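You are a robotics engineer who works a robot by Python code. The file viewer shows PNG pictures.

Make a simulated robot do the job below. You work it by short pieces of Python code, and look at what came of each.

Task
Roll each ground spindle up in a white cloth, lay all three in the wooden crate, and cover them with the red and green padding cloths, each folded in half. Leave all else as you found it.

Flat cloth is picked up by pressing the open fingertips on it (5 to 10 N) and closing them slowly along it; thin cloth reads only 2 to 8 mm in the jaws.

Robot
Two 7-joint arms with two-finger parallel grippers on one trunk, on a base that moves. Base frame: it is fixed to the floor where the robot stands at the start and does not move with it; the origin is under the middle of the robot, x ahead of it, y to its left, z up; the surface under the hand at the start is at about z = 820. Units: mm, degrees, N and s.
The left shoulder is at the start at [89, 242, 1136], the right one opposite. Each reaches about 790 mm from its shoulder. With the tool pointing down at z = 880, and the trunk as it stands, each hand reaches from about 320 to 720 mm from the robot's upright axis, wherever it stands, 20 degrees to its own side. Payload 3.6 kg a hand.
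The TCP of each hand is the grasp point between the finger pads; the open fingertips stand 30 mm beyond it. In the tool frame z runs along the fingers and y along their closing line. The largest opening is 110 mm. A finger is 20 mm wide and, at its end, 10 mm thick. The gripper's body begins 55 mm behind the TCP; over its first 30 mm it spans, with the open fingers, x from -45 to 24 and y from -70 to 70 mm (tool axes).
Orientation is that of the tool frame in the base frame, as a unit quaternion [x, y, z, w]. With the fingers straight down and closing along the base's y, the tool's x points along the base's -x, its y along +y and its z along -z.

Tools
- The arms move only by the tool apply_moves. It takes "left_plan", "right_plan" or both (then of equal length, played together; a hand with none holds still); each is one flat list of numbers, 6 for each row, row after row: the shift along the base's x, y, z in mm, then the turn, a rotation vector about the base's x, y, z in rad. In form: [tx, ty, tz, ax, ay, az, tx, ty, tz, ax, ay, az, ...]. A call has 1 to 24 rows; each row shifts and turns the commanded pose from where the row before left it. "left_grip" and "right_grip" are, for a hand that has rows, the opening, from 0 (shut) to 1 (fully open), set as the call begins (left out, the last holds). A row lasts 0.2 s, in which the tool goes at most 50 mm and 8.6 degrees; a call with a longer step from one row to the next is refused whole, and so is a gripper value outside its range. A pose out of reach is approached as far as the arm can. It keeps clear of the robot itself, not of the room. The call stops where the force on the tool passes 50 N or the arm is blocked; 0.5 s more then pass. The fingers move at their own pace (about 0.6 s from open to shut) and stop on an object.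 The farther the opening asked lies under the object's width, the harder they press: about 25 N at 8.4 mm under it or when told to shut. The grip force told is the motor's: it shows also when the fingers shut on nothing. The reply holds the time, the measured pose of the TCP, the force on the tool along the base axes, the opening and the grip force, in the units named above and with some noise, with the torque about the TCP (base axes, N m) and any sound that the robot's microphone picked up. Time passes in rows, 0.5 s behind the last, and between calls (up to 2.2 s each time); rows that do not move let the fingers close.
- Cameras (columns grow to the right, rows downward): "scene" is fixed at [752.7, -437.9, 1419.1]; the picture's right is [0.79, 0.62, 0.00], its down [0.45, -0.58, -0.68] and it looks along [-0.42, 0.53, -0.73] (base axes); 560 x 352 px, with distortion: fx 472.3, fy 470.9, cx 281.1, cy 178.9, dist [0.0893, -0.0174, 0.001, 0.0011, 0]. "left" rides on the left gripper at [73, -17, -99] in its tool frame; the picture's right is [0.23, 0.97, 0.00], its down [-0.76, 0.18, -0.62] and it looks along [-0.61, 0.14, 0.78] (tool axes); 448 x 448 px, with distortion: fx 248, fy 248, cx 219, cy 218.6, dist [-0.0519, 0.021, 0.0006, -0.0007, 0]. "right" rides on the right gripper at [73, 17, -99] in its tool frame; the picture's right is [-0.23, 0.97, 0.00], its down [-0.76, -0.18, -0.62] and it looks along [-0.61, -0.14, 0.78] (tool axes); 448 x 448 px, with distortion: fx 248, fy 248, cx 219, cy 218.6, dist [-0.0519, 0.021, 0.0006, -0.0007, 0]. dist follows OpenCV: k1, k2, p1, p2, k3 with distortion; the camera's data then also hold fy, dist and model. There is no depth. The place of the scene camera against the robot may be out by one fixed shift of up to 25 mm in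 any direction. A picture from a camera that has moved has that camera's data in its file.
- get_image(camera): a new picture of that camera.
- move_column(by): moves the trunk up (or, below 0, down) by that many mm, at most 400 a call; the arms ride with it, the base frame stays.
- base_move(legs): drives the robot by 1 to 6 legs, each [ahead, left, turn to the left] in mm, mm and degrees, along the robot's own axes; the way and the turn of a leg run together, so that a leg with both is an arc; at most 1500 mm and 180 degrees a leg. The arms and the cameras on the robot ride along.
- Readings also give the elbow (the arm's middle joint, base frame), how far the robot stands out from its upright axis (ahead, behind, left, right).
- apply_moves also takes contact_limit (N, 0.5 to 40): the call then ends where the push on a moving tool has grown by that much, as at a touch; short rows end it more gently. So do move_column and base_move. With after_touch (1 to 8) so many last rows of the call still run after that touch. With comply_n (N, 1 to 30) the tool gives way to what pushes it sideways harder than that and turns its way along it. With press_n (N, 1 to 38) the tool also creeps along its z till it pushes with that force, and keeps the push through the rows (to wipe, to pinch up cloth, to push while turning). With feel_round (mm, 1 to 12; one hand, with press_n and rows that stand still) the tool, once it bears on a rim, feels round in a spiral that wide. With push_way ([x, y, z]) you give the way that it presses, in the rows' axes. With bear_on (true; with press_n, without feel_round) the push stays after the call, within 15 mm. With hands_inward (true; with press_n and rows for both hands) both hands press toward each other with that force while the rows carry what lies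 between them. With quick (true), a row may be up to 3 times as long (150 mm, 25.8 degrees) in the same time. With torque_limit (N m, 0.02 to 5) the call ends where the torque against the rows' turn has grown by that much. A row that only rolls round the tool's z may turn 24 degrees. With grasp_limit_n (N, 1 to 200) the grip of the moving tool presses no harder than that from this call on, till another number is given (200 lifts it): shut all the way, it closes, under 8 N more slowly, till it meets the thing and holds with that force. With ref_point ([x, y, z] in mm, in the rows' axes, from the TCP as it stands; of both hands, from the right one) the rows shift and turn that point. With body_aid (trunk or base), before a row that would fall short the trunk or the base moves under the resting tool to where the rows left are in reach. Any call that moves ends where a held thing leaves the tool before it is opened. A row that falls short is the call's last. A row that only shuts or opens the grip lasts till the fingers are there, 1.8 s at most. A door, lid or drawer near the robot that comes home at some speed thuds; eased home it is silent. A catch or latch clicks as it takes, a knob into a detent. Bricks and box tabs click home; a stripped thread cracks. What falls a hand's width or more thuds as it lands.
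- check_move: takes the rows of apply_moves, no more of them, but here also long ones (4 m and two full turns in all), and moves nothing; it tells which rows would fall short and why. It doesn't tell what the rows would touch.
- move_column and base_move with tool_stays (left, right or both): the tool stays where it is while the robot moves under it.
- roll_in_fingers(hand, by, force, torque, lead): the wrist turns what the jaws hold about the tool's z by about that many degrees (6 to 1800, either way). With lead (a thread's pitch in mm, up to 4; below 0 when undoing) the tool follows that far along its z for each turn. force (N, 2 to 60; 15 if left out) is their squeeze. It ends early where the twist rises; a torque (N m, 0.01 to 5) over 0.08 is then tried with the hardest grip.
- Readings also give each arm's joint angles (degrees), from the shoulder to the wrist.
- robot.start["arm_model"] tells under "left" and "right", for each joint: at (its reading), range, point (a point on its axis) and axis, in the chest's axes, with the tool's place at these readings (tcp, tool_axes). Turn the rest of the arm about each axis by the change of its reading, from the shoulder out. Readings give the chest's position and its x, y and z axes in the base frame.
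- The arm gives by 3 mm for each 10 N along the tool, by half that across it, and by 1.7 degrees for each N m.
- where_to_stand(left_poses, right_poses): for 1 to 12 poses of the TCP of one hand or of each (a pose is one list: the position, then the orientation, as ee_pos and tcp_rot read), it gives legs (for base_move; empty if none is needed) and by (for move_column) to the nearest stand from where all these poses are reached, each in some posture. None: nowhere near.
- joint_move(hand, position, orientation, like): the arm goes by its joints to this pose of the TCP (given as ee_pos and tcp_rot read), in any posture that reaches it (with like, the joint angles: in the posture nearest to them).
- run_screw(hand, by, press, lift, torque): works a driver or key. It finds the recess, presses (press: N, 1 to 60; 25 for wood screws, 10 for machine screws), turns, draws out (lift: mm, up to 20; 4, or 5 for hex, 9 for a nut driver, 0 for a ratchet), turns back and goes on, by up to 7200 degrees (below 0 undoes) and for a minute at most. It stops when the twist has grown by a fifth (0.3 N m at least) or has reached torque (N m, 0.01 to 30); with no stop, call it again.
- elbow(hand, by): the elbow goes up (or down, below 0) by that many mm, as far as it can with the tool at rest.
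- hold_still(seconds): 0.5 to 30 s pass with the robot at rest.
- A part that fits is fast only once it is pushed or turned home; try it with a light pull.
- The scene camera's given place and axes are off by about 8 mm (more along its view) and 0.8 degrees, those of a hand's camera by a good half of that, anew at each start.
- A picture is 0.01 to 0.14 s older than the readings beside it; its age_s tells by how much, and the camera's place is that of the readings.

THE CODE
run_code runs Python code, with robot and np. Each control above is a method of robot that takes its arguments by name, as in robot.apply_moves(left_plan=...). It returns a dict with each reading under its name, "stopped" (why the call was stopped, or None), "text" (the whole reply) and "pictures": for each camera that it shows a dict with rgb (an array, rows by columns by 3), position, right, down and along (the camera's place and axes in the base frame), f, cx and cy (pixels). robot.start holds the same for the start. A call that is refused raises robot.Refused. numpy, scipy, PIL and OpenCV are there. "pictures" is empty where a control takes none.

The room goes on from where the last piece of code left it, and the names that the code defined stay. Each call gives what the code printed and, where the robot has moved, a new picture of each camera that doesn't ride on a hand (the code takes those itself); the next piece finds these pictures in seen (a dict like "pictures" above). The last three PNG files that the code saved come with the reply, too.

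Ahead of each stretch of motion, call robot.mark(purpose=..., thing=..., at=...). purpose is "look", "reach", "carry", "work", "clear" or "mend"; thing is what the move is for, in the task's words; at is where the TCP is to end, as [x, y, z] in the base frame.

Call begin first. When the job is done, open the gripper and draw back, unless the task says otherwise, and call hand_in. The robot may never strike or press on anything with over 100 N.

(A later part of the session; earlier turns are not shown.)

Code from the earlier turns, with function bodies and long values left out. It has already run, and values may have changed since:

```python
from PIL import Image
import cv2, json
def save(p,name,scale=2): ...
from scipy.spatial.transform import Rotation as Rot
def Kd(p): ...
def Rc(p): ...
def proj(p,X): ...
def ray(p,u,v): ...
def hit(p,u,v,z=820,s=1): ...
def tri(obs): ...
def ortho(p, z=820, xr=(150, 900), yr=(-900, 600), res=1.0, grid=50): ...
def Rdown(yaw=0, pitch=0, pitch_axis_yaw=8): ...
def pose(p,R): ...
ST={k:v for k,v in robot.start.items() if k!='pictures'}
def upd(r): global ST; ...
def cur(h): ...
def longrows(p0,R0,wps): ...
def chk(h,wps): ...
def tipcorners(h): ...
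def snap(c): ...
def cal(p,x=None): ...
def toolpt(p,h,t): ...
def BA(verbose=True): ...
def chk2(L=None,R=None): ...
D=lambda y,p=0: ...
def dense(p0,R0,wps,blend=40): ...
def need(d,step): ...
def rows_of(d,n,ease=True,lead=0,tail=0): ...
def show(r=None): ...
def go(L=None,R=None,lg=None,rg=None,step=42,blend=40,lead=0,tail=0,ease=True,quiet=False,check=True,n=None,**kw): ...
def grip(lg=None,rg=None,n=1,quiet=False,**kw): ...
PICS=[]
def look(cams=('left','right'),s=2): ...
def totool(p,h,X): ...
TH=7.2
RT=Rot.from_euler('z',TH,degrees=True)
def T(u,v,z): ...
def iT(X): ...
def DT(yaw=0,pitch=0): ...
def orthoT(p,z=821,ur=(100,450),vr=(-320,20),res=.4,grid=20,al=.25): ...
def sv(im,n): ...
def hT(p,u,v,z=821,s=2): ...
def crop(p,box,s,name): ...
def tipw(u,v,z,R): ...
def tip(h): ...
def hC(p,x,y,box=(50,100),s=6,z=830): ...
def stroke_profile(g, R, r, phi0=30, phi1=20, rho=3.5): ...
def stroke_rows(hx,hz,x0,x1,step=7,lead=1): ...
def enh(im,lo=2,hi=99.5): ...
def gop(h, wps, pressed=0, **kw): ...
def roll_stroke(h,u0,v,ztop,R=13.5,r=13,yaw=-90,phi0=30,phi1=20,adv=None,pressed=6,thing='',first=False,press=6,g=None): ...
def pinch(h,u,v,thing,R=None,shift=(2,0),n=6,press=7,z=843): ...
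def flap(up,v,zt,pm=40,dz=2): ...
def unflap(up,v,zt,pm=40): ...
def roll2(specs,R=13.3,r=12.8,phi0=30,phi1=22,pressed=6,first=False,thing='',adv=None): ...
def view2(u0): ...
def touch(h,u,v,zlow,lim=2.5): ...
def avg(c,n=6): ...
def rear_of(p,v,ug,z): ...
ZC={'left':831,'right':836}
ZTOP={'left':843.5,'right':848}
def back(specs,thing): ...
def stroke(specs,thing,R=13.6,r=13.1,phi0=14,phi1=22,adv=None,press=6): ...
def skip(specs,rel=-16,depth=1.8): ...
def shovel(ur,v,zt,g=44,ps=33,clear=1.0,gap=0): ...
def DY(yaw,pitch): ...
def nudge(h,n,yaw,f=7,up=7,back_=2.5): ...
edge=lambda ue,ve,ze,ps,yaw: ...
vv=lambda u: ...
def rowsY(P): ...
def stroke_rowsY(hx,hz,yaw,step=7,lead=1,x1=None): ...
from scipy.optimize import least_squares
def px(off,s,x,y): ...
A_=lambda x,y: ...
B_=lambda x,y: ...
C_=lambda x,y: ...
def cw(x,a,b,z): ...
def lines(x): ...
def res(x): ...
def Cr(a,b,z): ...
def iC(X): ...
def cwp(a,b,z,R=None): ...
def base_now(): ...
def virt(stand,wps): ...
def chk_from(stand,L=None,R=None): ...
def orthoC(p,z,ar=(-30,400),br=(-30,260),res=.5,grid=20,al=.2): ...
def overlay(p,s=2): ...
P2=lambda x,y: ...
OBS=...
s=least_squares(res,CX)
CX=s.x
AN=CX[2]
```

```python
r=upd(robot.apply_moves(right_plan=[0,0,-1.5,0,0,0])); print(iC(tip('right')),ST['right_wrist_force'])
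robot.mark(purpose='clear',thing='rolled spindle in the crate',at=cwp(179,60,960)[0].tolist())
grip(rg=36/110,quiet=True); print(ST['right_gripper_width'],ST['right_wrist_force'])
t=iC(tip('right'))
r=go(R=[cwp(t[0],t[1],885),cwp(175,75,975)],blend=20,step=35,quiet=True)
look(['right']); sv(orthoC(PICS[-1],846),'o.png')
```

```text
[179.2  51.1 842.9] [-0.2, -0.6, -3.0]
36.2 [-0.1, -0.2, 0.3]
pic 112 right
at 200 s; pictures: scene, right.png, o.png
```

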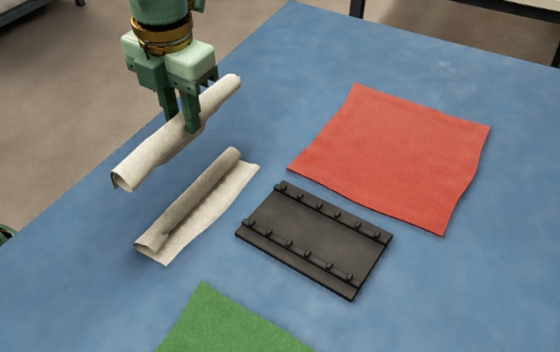

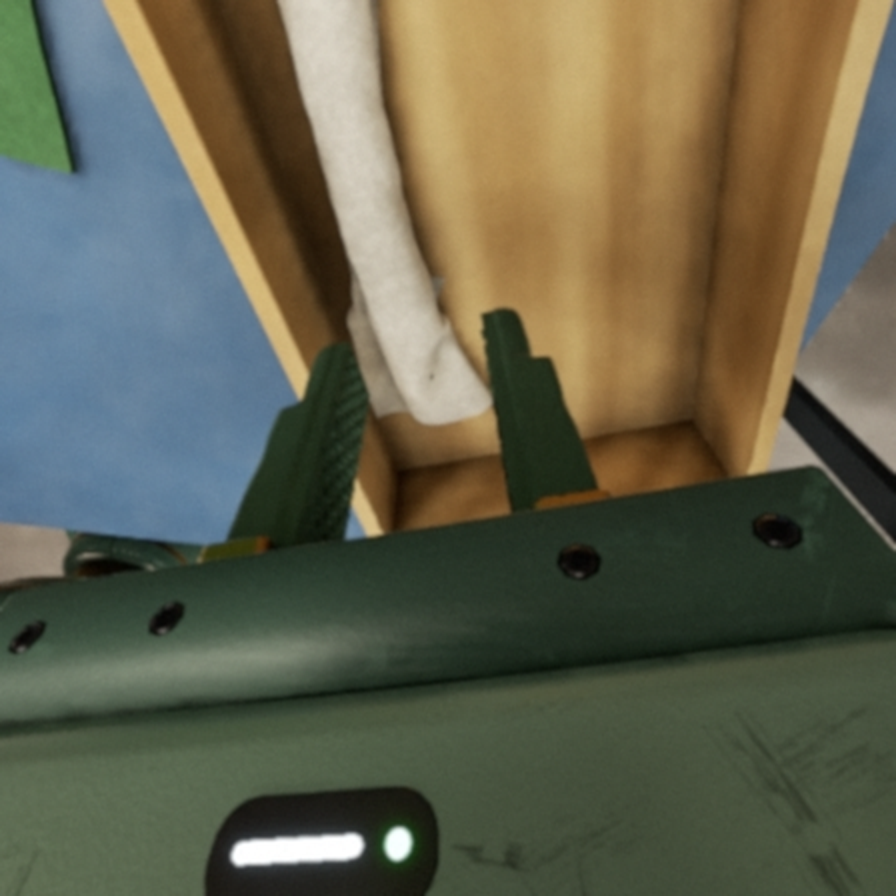

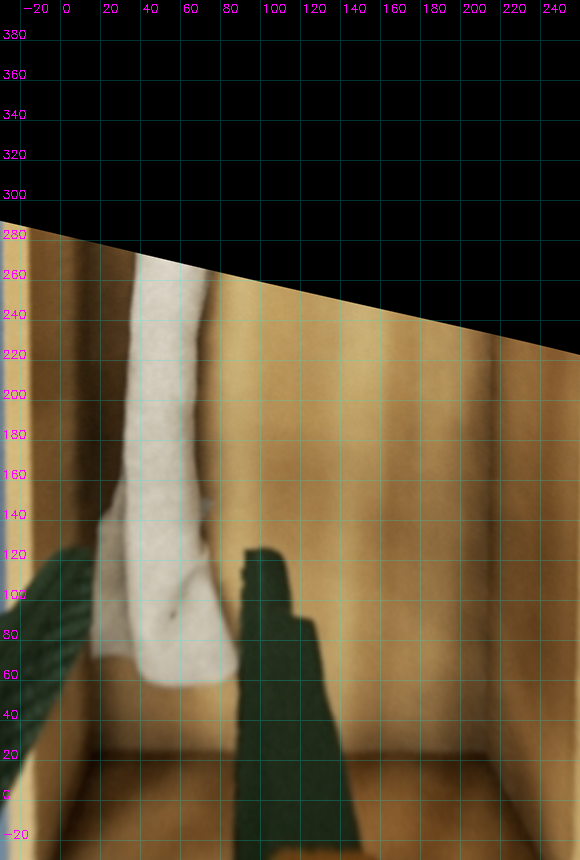

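```python
w=tipw(215,-740,1010,DT(-95))
robot.mark(purpose='clear',thing='rolled spindle in the crate',at=w[0].tolist())
r=go(R=[w]); look(['right'])
for i,qs in ((110,[(845,440),(896,490)]),(112,[(795,380),(896,475)]),(109,[(775,445),(780,470),(850,430)])):
    for z in (0,400,800): print(i,z,[hT(PICS[i],*q,z) for q in qs])
```

```text
left [ 338.7 -126.1 1020.4] rpy [  0.4  -0.3 -83.1] w 26.0 g 25.1 F [-0.4, 0.2, -5.5] T [-0.04, -0.05, 0.0] q [102.3, 50.4, -78.4, 102.1, 138.4, -127.2, 7.1]
right [ 306.6 -707.4 1039.6] rpy [  0.1   0.2 -87.7] w 36.2 g 0.0 F [0.1, -0.3, 0.3] T [0.06, 0.03, 0.0] q [139.8, 69.1, -116.0, 123.8, -109.4, 111.3, -69.4]
t 202.0 stopped None base [-132.6, -446.3, 7.4]
>> right joints allow a turn about the tool's z of: [240.0, -100.0]
pic 113 right
110 0 [array([  -91. , -2036.5,     0. ]), array([ -232.3, -2330.9,     0. ])]
110 400 [array([  137.2, -1550.7,   400. ]), array([   49.7, -1732.9,   400. ])]
110 800 [array([  365.4, -1064.8,   800. ]), array([  331.7, -1134.8,   800. ])]
112 0 [array([   21.1, -1818.4,     0. ]), array([ -225.5, -2358.1,     0. ])]
112 400 [array([  195.2, -1431.5,   400. ]), array([   38.2, -1775.1,   400. ])]
112 800 [array([  369.3, -1044.6,   800. ]), array([  301.9, -1192.1,   800. ])]
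109 0 [array([  985.8, -1907.5,     0. ]), array([ 1005.1, -2024.3,     0. ]), array([ 1199. , -1929.7,     0. ])]
109 400 [array([  767.6, -1472.8,   400. ]), array([  780. , -1548.4,   400. ]), array([  905.7, -1487.1,   400. ])]
109 800 [array([  549.3, -1038. ,   800. ]), array([  555. , -1072.5,   800. ]), array([  612.3, -1044.6,   800. ])]
at 202 s; pictures: scene, right.png
```

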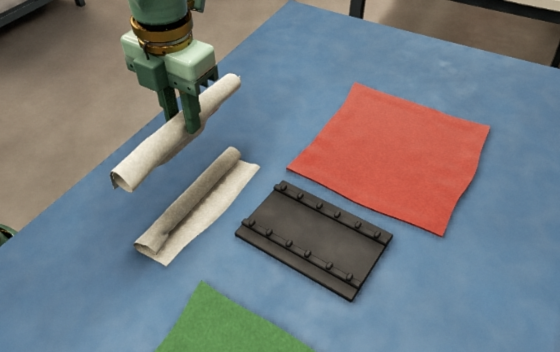

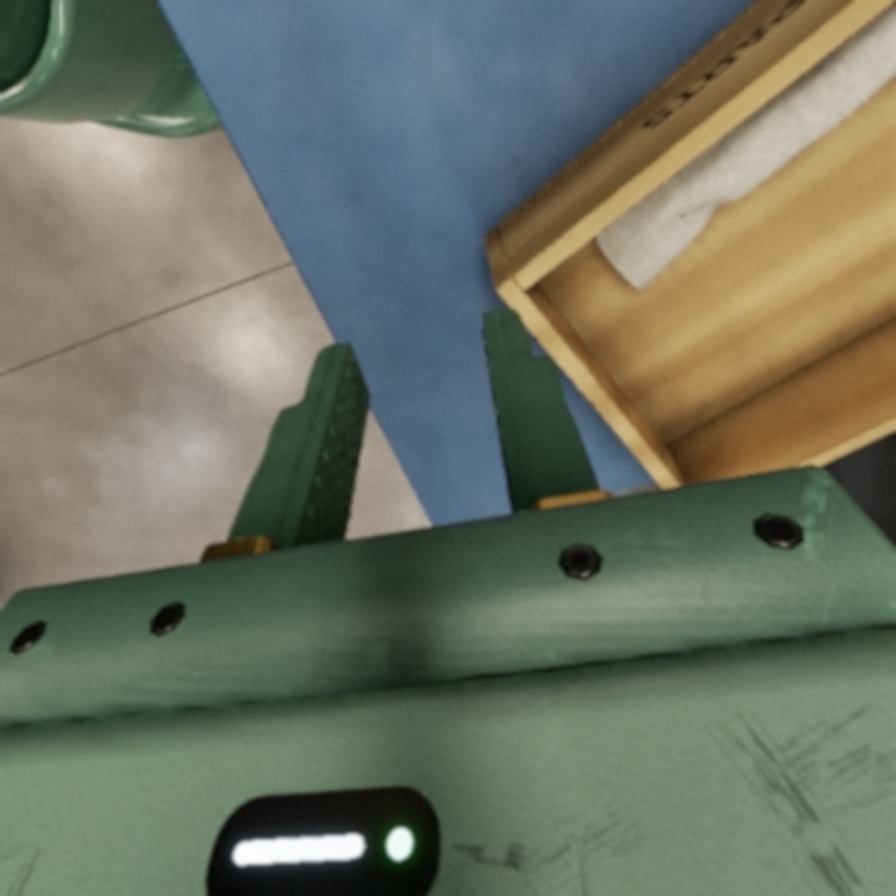

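```python
def leg_to(stand):
    b,Rb=base_now(); d=Rb.inv().apply(T(stand[0],stand[1],0)-b); th=stand[2]+TH-ST['robot x, y, heading'][2]; t=np.radians(th)
    k=1 if abs(t)<1e-6 else (t/2)/np.sin(t/2)
    e=Rot.from_euler('z',-t/2).apply(d)*k
    return [float(e[0]),float(e[1]),float(th)]
def ride(stand,h):
    b,Rb=base_now(); n=T(stand[0],stand[1],0); Rn=Rot.from_euler('z',stand[2]+TH,degrees=True); M=Rn*Rb.inv(); p,R=cur(h)
    return n+M.apply(p-b),M*R
def stand_now():
    b,_=base_now(); return np.r_[iT(b)[:2],ST['robot x, y, heading'][2]-TH].round(1)
S1=(-120,-685,-11)
print(leg_to(S1),iT(ride(S1,'left')[0]),iT(ride(S1,'right')[0]))
robot.mark(purpose='carry',thing='second rolled spindle to the wooden crate',at=ride(S1,'left')[0].tolist())
r=upd(robot.base_move(legs=[leg_to(S1)])); show(r); print(stand_now(),tip('left'),tip('right'))
look(['left'])
print(chk2(L=[cwp(181,120,980),cwp(181,92,836),cwp(181,134,836),cwp(181,140,960),tipw(330,-163,960,DT(-90)),tipw(290,-163,850,DT(-90)),tipw(360,-163,824,DT(-90))]))
```

```text
[91.69587292678588, -251.73884261681238, -11.2] [ 428.27608592 -529.93529218 1020.4       ] [  214.33038077 -1071.38458367  1039.6       ]
left [ 486.9 -481.  1020.9] rpy [  0.4  -0.1 -94.8] w 26.0 g 25.2 F [-0.4, -0.3, -5.5] T [-0.01, -0.05, 0.01] q [102.3, 50.4, -78.4, 102.1, 138.4, -127.2, 7.1]
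right [  337.7 -1043.5  1038.9] rpy [  0.    0.4 -99.4] w 36.2 g 0.0 F [-0.5, -0.4, 0.4] T [0.05, -0.06, 0.0] q [139.8, 69.1, -116.0, 123.9, -109.4, 111.3, -69.4]
t 211.7 stopped None base [-38.1, -698.8, -4.4]
[-125.4 -688.5  -11.6] [ 423.  -538.3  990.9] [  204.3 -1077.4  1008.9]
pic 114 left
every row is in reach
at 212 s; pictures: scene, left.png
```

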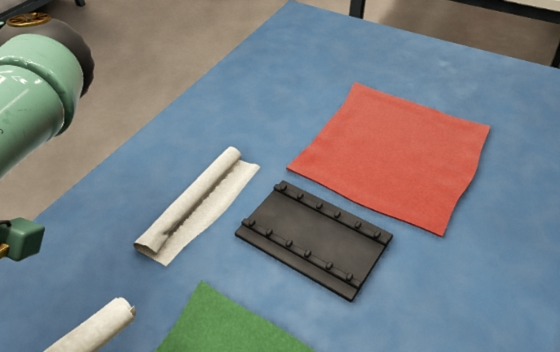

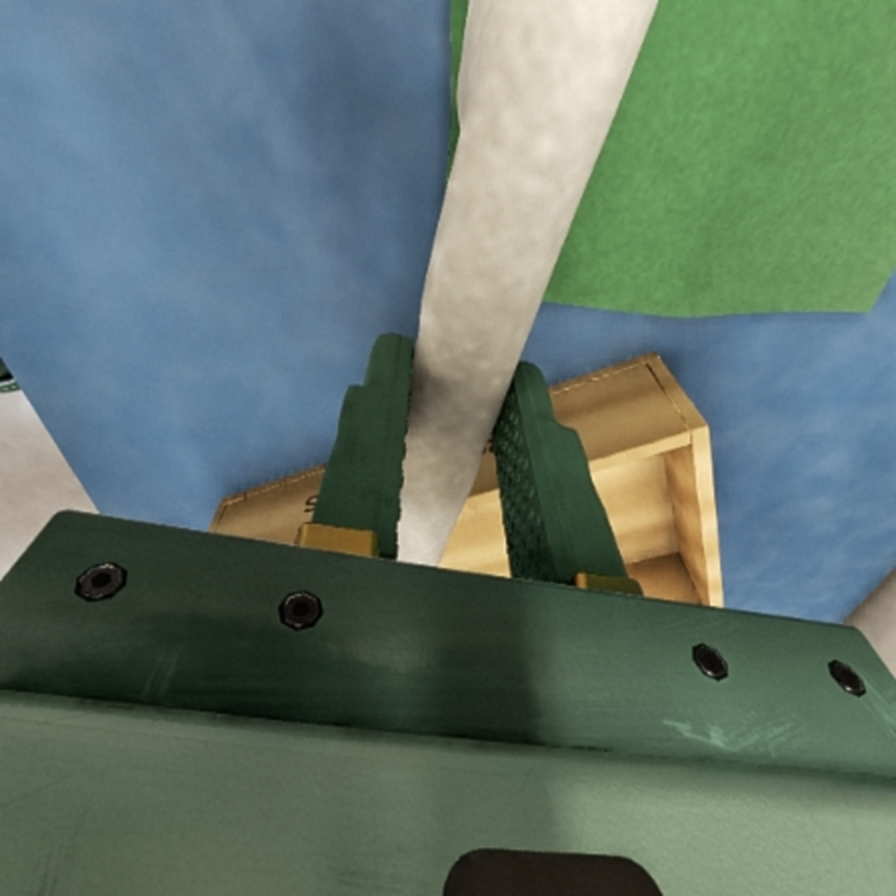

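```python
robot.mark(purpose='carry',thing='second rolled spindle into the wooden crate',at=cwp(181,93,834)[0].tolist())
r=go(L=[cwp(181,100,965,DT(AN-176)),cwp(181,114,915)],blend=30)
look(['left']); print(iC(tip('left'))); sv(overlay(PICS[-1]),'o.png'); sv(orthoC(PICS[-1],843),'o2.png')
```

```text
left [ 549.7 -733.3  943.9] rpy [-0.000e+00 -1.000e-01 -1.487e+02] w 26.2 g 25.3 F [-0.3, 0.1, -5.7] T [-0.01, -0.03, 0.01] q [89.3, 1.4, -67.7, 59.3, 113.9, -128.0, -45.2]
right [  338.  -1042.5  1039.2] rpy [  0.1   0.2 -99.4] w 36.2 g 0.0 F [-0.3, -0.2, 0.5] T [0.03, -0.03, 0.0] q [139.9, 69.1, -115.9, 123.9, -109.4, 111.4, -69.5]
t 214.7 stopped None base [-38.1, -698.7, -4.4]
>> left joints allow a turn about the tool's z of: [140.0, -250.0]
pic 115 left
[181.4 113.5 913.9]
at 215 s; pictures: scene, left.png, o.png, o2.png
```

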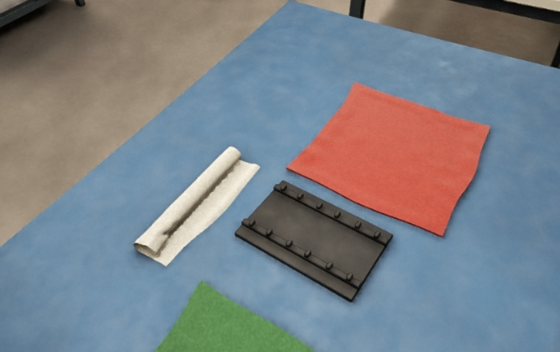

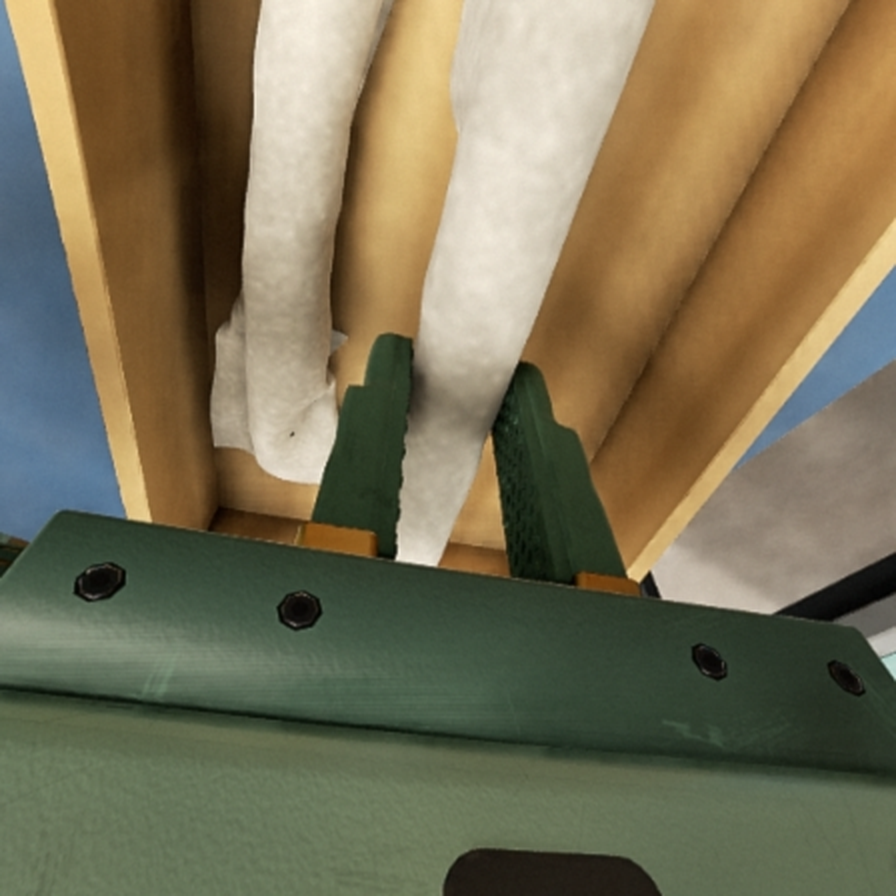

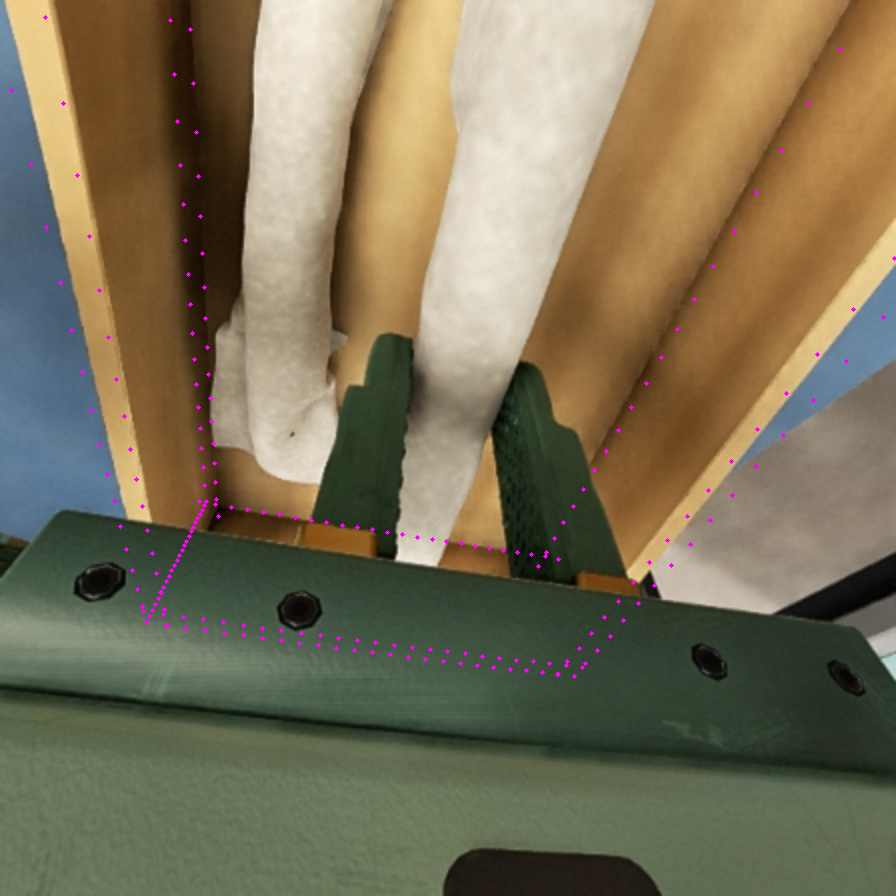

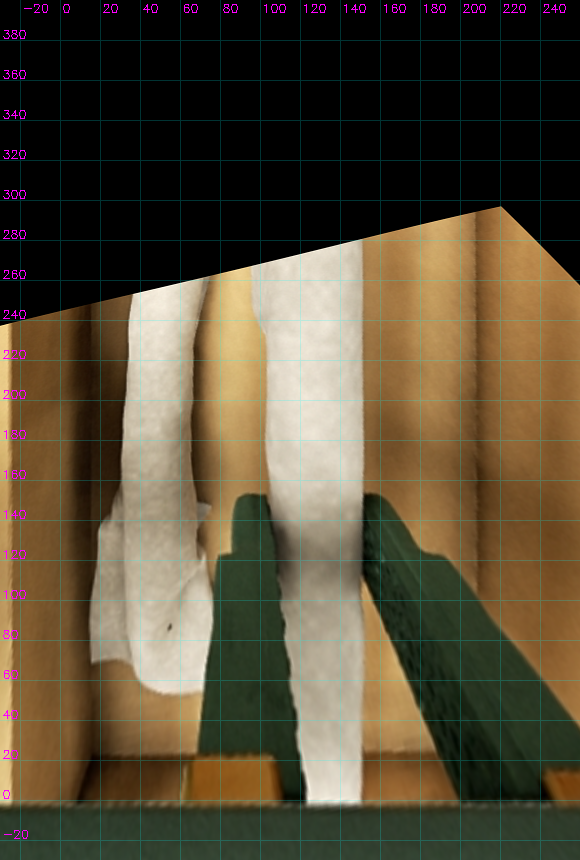

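```python
r=go(L=[cwp(181,112,868),cwp(181,101,848)],blend=12,step=22,quiet=True); print(iC(tip('left')),ST['left_wrist_force'])
r=go(L=[cwp(181,95,839),cwp(181,93.5,834),cwp(181,93.5,826)],blend=3,step=4,ease=False,contact_limit=4.5)
print(iC(tip('left'))); look(['left'])
```

```text
[181.3 100.8 848.8] [-0.4, 0.3, -5.7]
left [ 539.  -716.3  865.1] rpy [-0.000e+00 -1.000e-01 -1.491e+02] w 26.2 g 24.7 F [-0.3, -0.4, -3.6] T [-0.07, -0.07, 0.01] q [79.8, 5.1, -68.5, 64.1, 103.2, -119.8, -50.6]
right [  337.8 -1042.7  1039.1] rpy [  0.1   0.2 -99.4] w 36.2 g 0.1 F [-0.2, -0.1, 0.4] T [0.02, -0.03, 0.0] q [139.9, 69.1, -115.9, 123.9, -109.4, 111.4, -69.5]
t 218.2 stopped stopped in row 7 (left hand): the force on the tool changed by as much as was asked; the commanded pose now lies on the row's line, as far along as the tool got base [-38.1, -698.7, -4.4]
>> left joints allow a turn about the tool's z of: [120.0, -230.0]
>> stopped in row 7 (left hand): the force on the tool changed by as much as was asked; the commanded pose now lies on the row's line, as far along as the tool got
[181.1  93.4 835.1]
pic 116 left
at 218 s; pictures: scene, left.png
```

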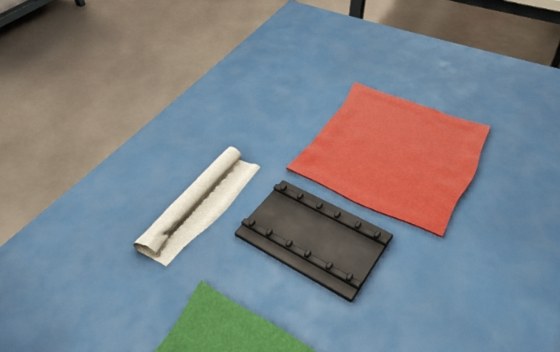

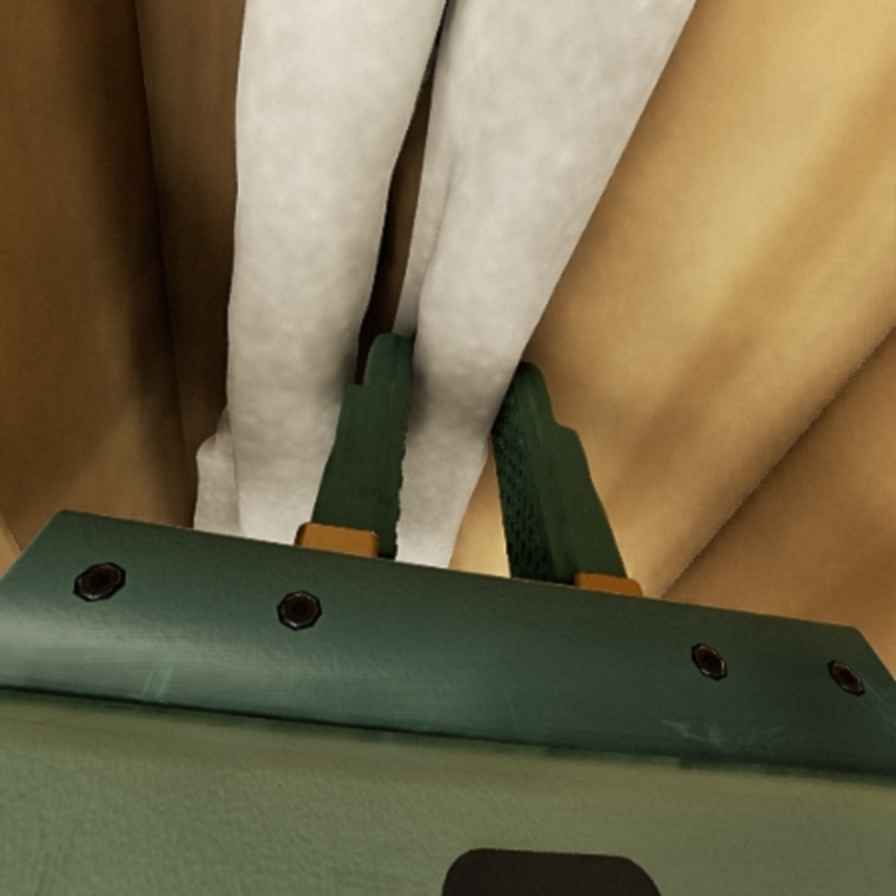

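```python
robot.mark(purpose='clear',thing='second rolled spindle in the crate',at=cwp(181,80,960)[0].tolist())
r=upd(robot.apply_moves(left_plan=[0,0,-1,0,0,0],left_grip=34/110)); print(ST['left_gripper_width'],ST['left_wrist_force'])
t=iC(tip('left'))
r=go(L=[cwp(t[0],t[1],885),cwp(190,80,965)],blend=20,step=35,quiet=True)
look(['left']); sv(orthoC(PICS[-1],843),'o.png')
ps=avg('scene'); sv(orthoT(ps,z=832,ur=(240,440),vr=(-320,0),res=.4),'o2.png')
```

```text
34.2 [-0.4, 0.1, -0.3]
pic 117 left
at 220 s; pictures: scene, left.png, o.png, o2.png
```

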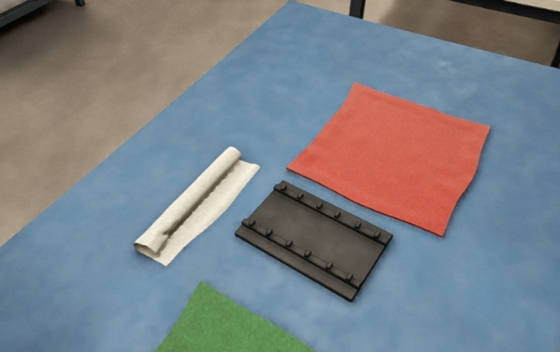

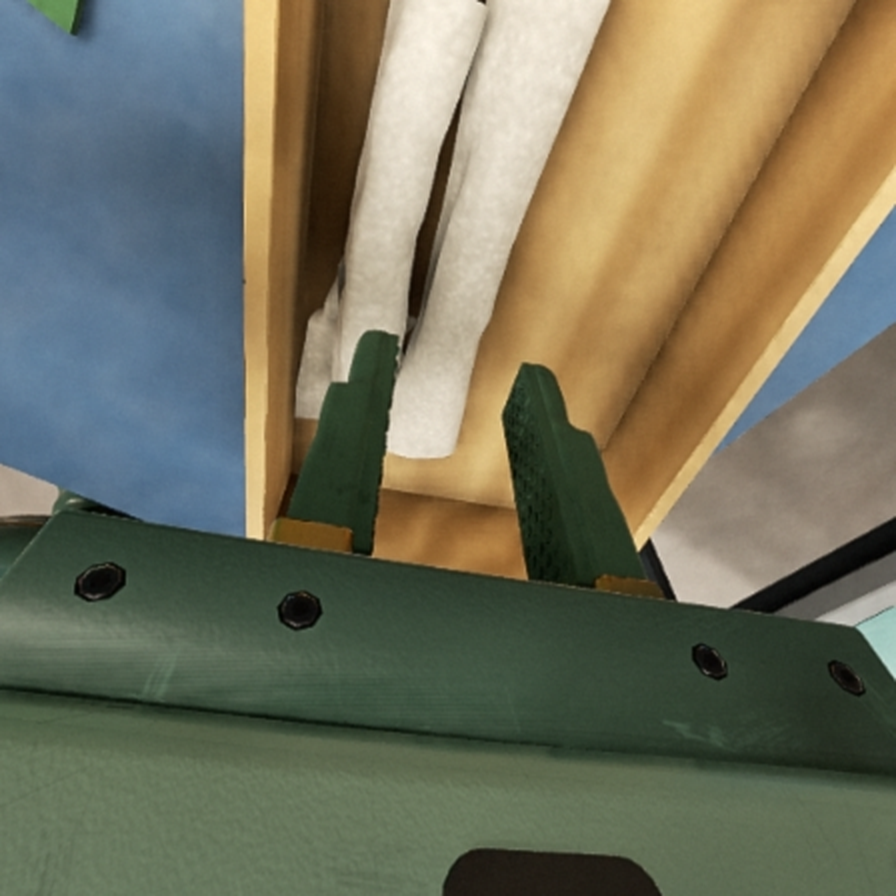

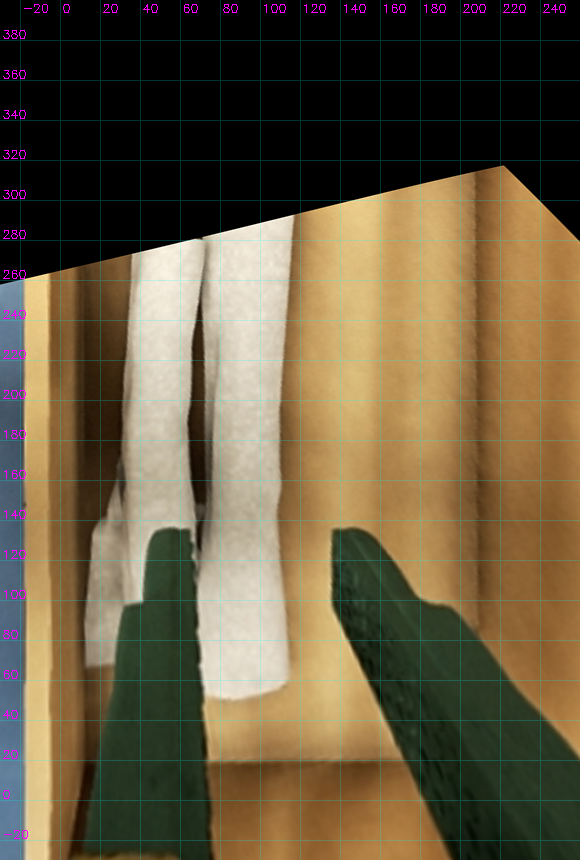

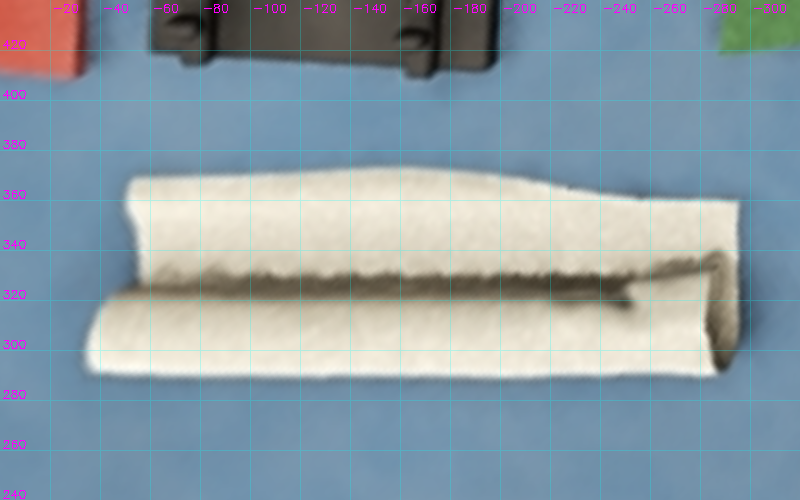

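```python
print(ZTOP,ZC)
w=tipw(286,-160,ZTOP['left']+9,DT(-90))
robot.mark(purpose='reach',thing='last spindle in its white cloth',at=w[0].tolist())
r=go(L=[tipw(380,-560,965,DT(-135)),tipw(290,-200,915,DT(-93)),w],lg=14/110,blend=60)
look(['left']); print(tip('left'), rear_of(PICS[-1],-160,305,ZC['left'])+14)
sv(orthoT(PICS[-1],z=ZC['left'],ur=(240,440),vr=(-320,-60),res=.4),'o2.png')
```

```text
{'left': 843.5, 'right': 848} {'left': 831, 'right': 836}
left [ 305.1 -122.9  882. ] rpy [ -0.2   0.1 -83. ] w 14.2 g 0.0 F [-0.3, 0.1, 0.0] T [-0.02, -0.05, 0.0] q [82.3, 107.5, -89.0, 102.9, 116.7, -86.1, -58.2]
right [  337.4 -1042.4  1039.5] rpy [  0.2   0.3 -99.4] w 36.2 g 0.1 F [-0.2, 0.0, 0.4] T [0.01, -0.03, 0.0] q [139.9, 69.1, -116.0, 123.9, -109.4, 111.4, -69.4]
t 224.9 stopped None base [-38.1, -698.7, -4.4]
>> left joints allow a turn about the tool's z of: [120.0, -240.0]
pic 118 left
[ 287.2 -160.1  852. ] 304.0
at 225 s; pictures: scene, left.png, o2.png
```

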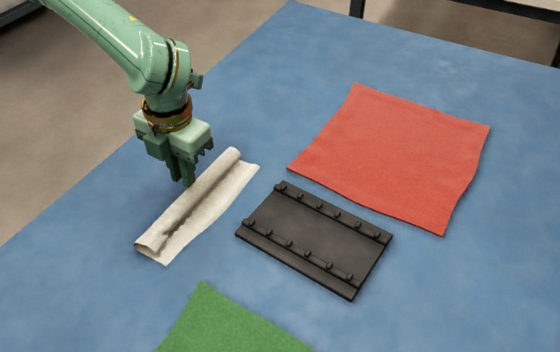

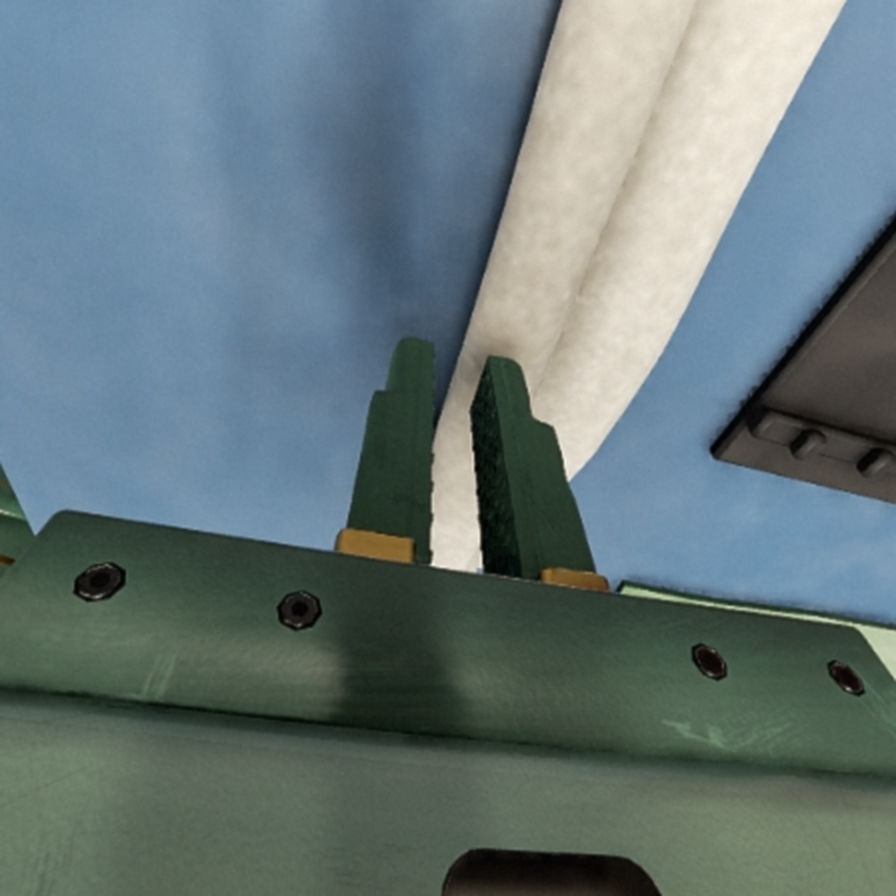

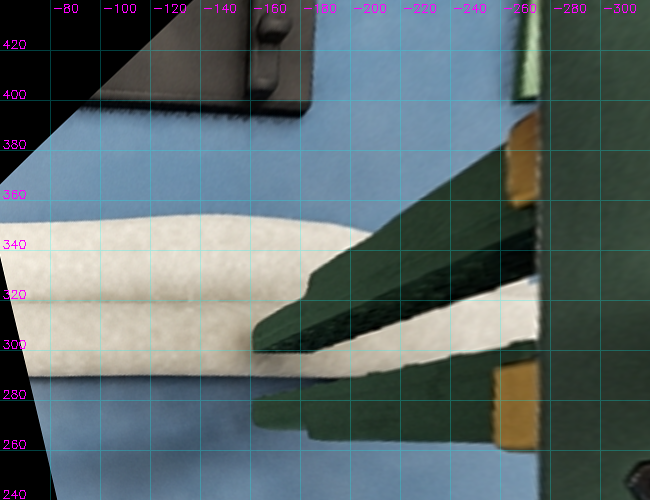

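```python
robot.mark(purpose='reach',thing='last spindle in its white cloth',at=T(287,-160,873).tolist())
stroke({'left':(304.5,-160)},'roll the last spindle up in its white cloth',phi0=14,phi1=24)
look(['left','scene']); print(rear_of(PICS[-2],-160,343,ZC['left'])+14)
```

```text
left touch [ 286.8 -160.1  843.7] [-0.3, 0.1, 1.8] True
left end [ 361.8 -159.5  844.1] [-0.6, 0.4, 8.3] None roll expected 342.1
pic 119 left
pic 120 scene
341.75
at 230 s; pictures: scene, left.png, scene.png
```

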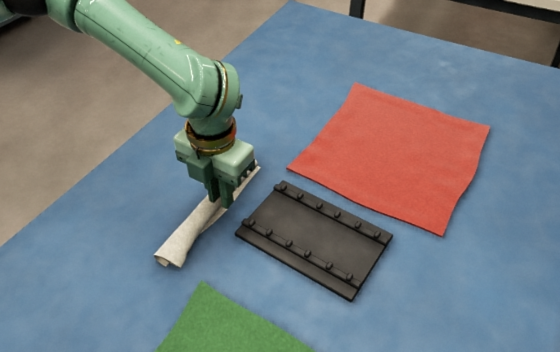

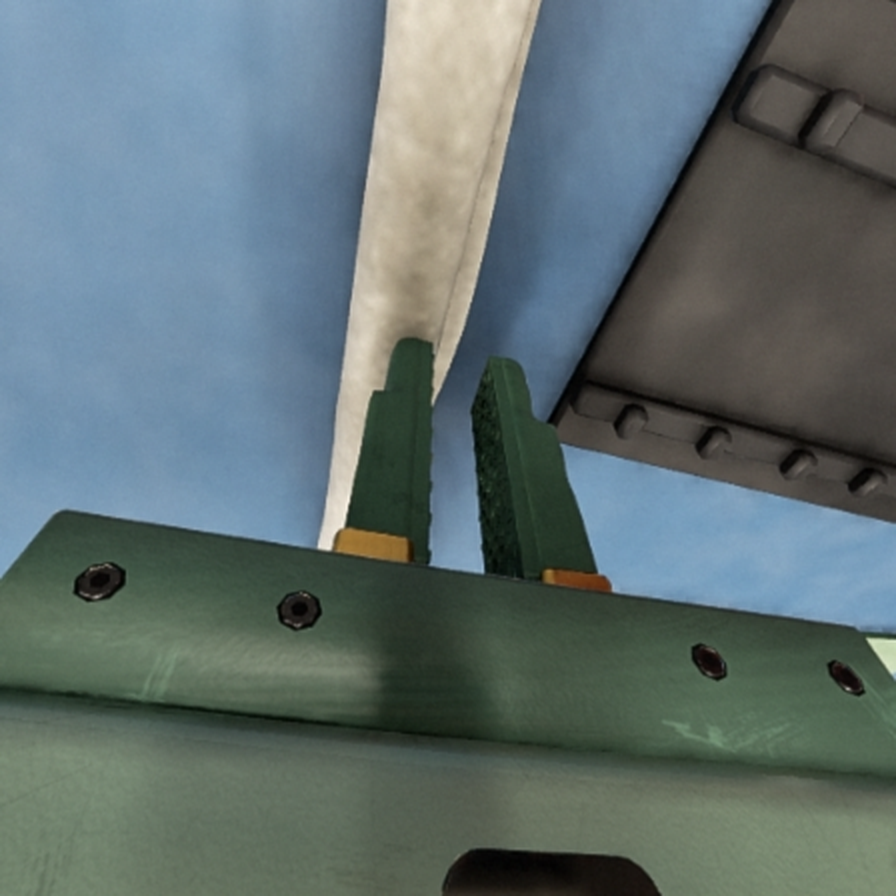

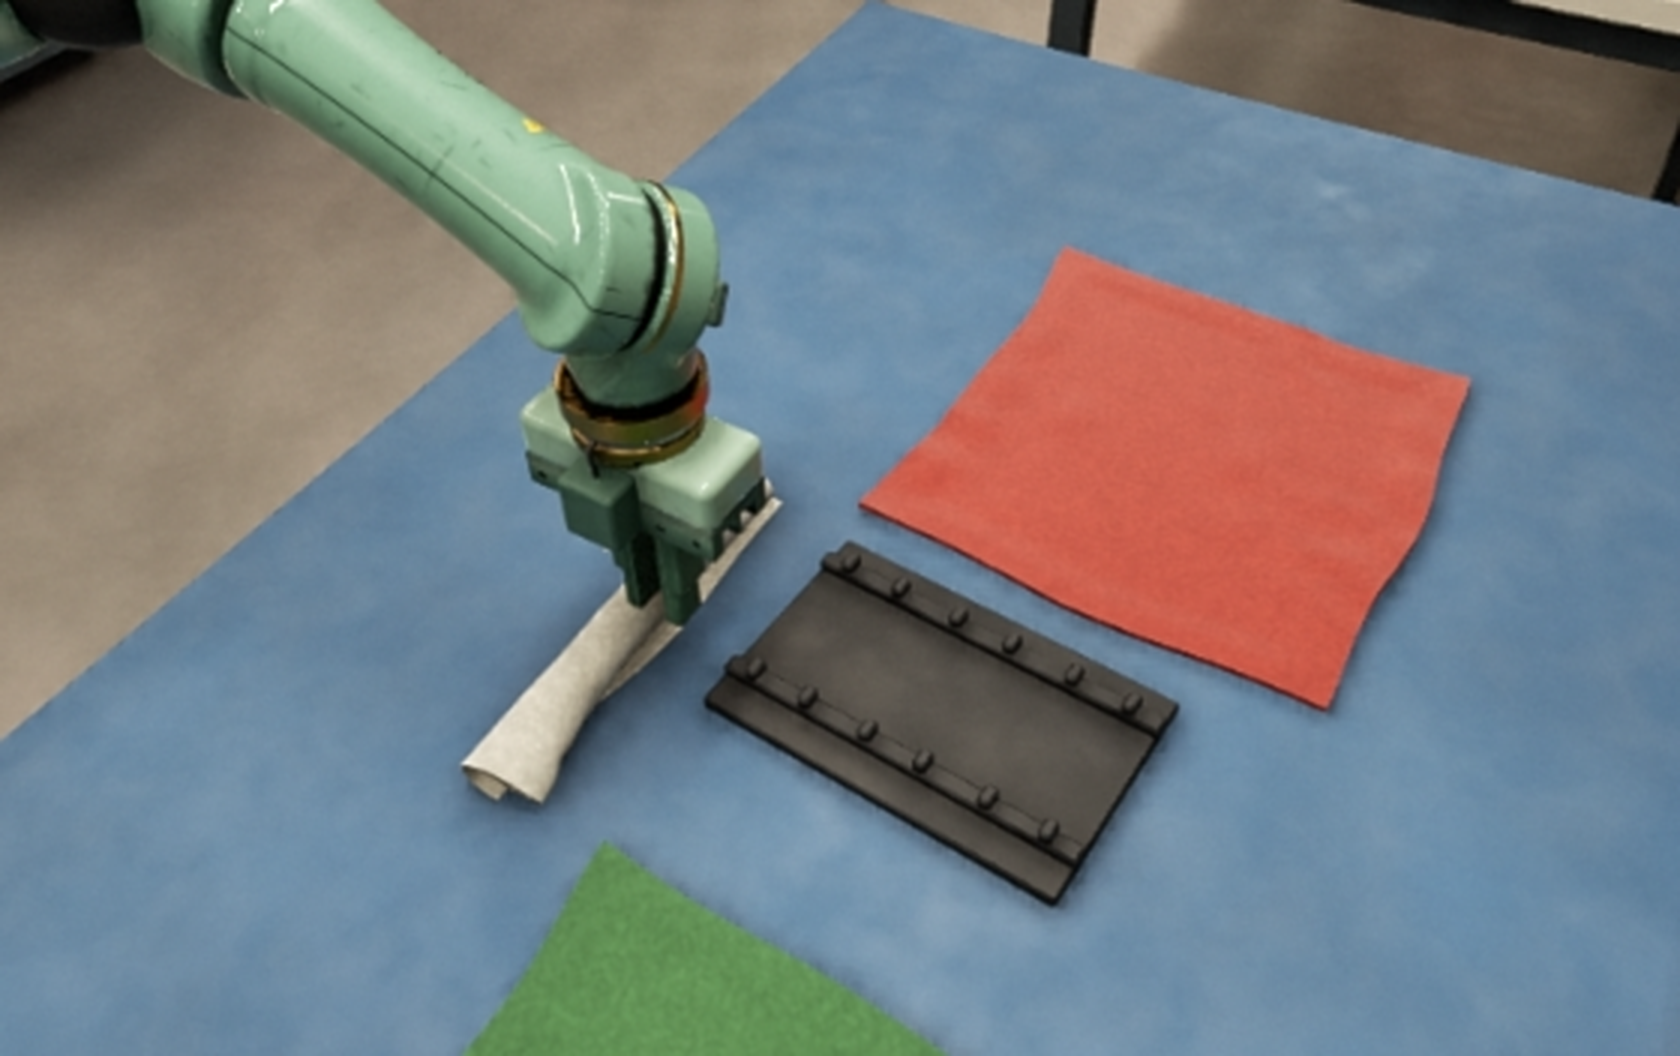

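```python
robot.mark(purpose='reach',thing='last rolled spindle',at=T(342,-160,855).tolist())
r=gop('left',[tipw(361,-160,850,DT(-90)),tipw(347,-160,856,DT(-90))],pressed=8,step=14,blend=4,quiet=True)
look(['left']); print(tip('left'),ST['left_wrist_force'],rear_of(PICS[-1],-160,340,ZC['left'])+14)
```

```text
pic 121 left
[ 348.3 -160.3  854.8] [-0.3, 0.1, -0.2] 340.25
at 230 s; pictures: scene, left.png
```

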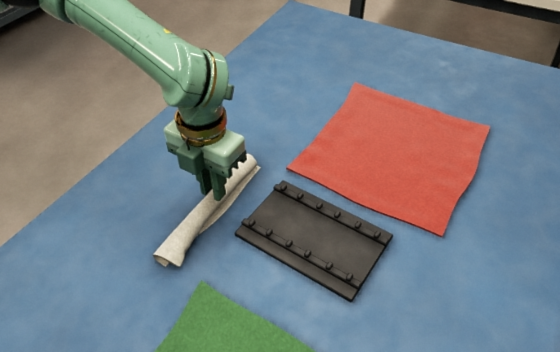

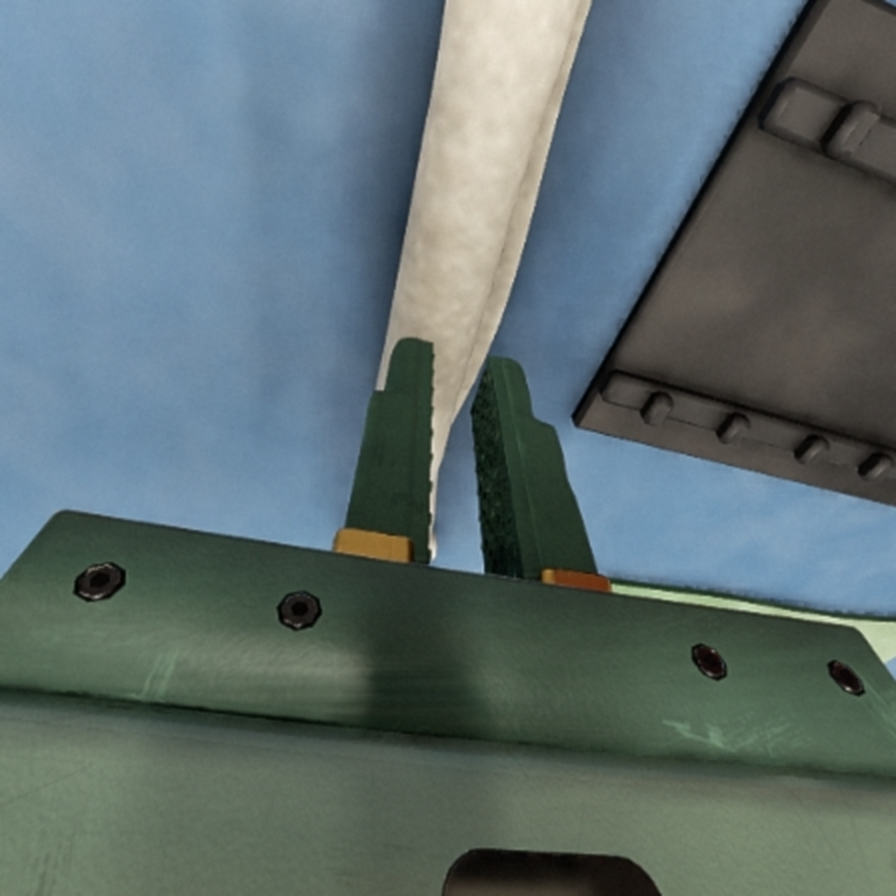

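```python
r=go(L=[tipw(341,-160,854,DT(-90)),tipw(340.5,-160,825.2,DT(-90))],lg=44/110,step=10,blend=4,lead=1,quiet=True)
print(tip('left'),ST['left_wrist_force'],ST['left_gripper_width'])
p=snap('left'); print(rear_of(p,-160,340,ZC['left'])+14)
grip(lg=0,grasp_limit_n=200); look(['left'])
```

```text
[ 339.4 -159.6  825.6] [-0.3, 0.3, -0.1] 43.6
339.5
left [ 357.3 -116.   855.3] rpy [  0.2  -0.  -83. ] w 26.6 g 24.8 F [0.0, 0.0, 0.6] T [-0.02, -0.05, 0.03] q [78.9, 96.9, -87.7, 91.5, 116.1, -83.1, -60.4]
right [  337.4 -1042.5  1039.4] rpy [  0.2   0.3 -99.4] w 36.2 g 0.0 F [0.0, -0.3, 0.0] T [0.04, 0.0, 0.0] q [139.9, 69.1, -116.0, 123.9, -109.4, 111.4, -69.4]
t 232.8 stopped None base [-38.1, -698.7, -4.4]
>> left joints allow a turn about the tool's z of: [110.0, -230.0]
pic 122 left
at 234 s; pictures: scene, left.png
```

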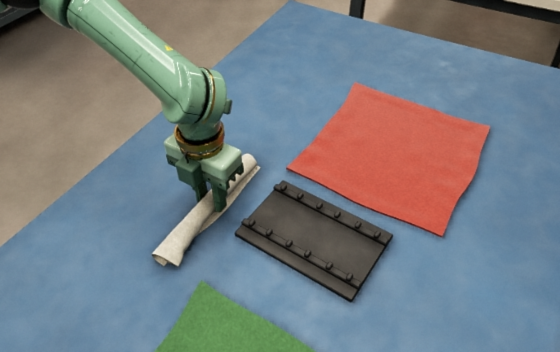

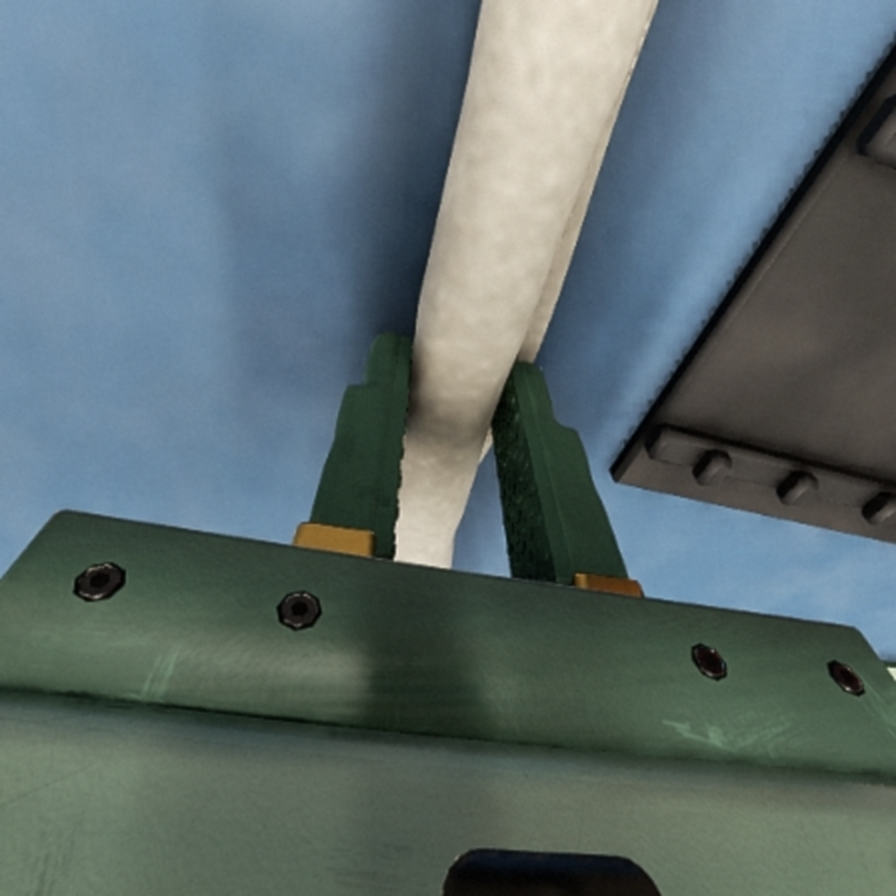

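```python
robot.mark(purpose='carry',thing='third rolled spindle into the wooden crate',at=cwp(181,137,835)[0].tolist())
r=go(L=[tipw(338,-165,900,DT(-90)),tipw(390,-520,975,DT(-130)),cwp(181,135,968,DT(AN-177)),cwp(181,164,915)],blend=45,step=45)
if r: 
    look(['left']); print(iC(tip('left'))); sv(orthoC(PICS[-1],843),'o2.png')
```

```text
left [ 575.  -777.5  945.1] rpy [-1.000e-01  1.000e-01 -1.484e+02] w 26.4 g 25.1 F [-0.3, 0.3, -5.7] T [-0.03, -0.05, 0.02] q [95.5, -14.0, -70.4, 29.5, 108.5, -117.5, -62.9]
right [  338.2 -1042.3  1039.4] rpy [  0.1   0.2 -99.4] w 36.2 g 0.0 F [0.0, 0.1, 0.0] T [0.0, 0.01, 0.0] q [139.9, 69.1, -116.0, 123.9, -109.4, 111.4, -69.4]
t 238.8 stopped None base [-38.1, -698.6, -4.3]
>> left joints allow a turn about the tool's z of: [110.0, -240.0]
pic 123 left
[180.3 164.5 915.1]
at 239 s; pictures: scene, left.png, o2.png
```

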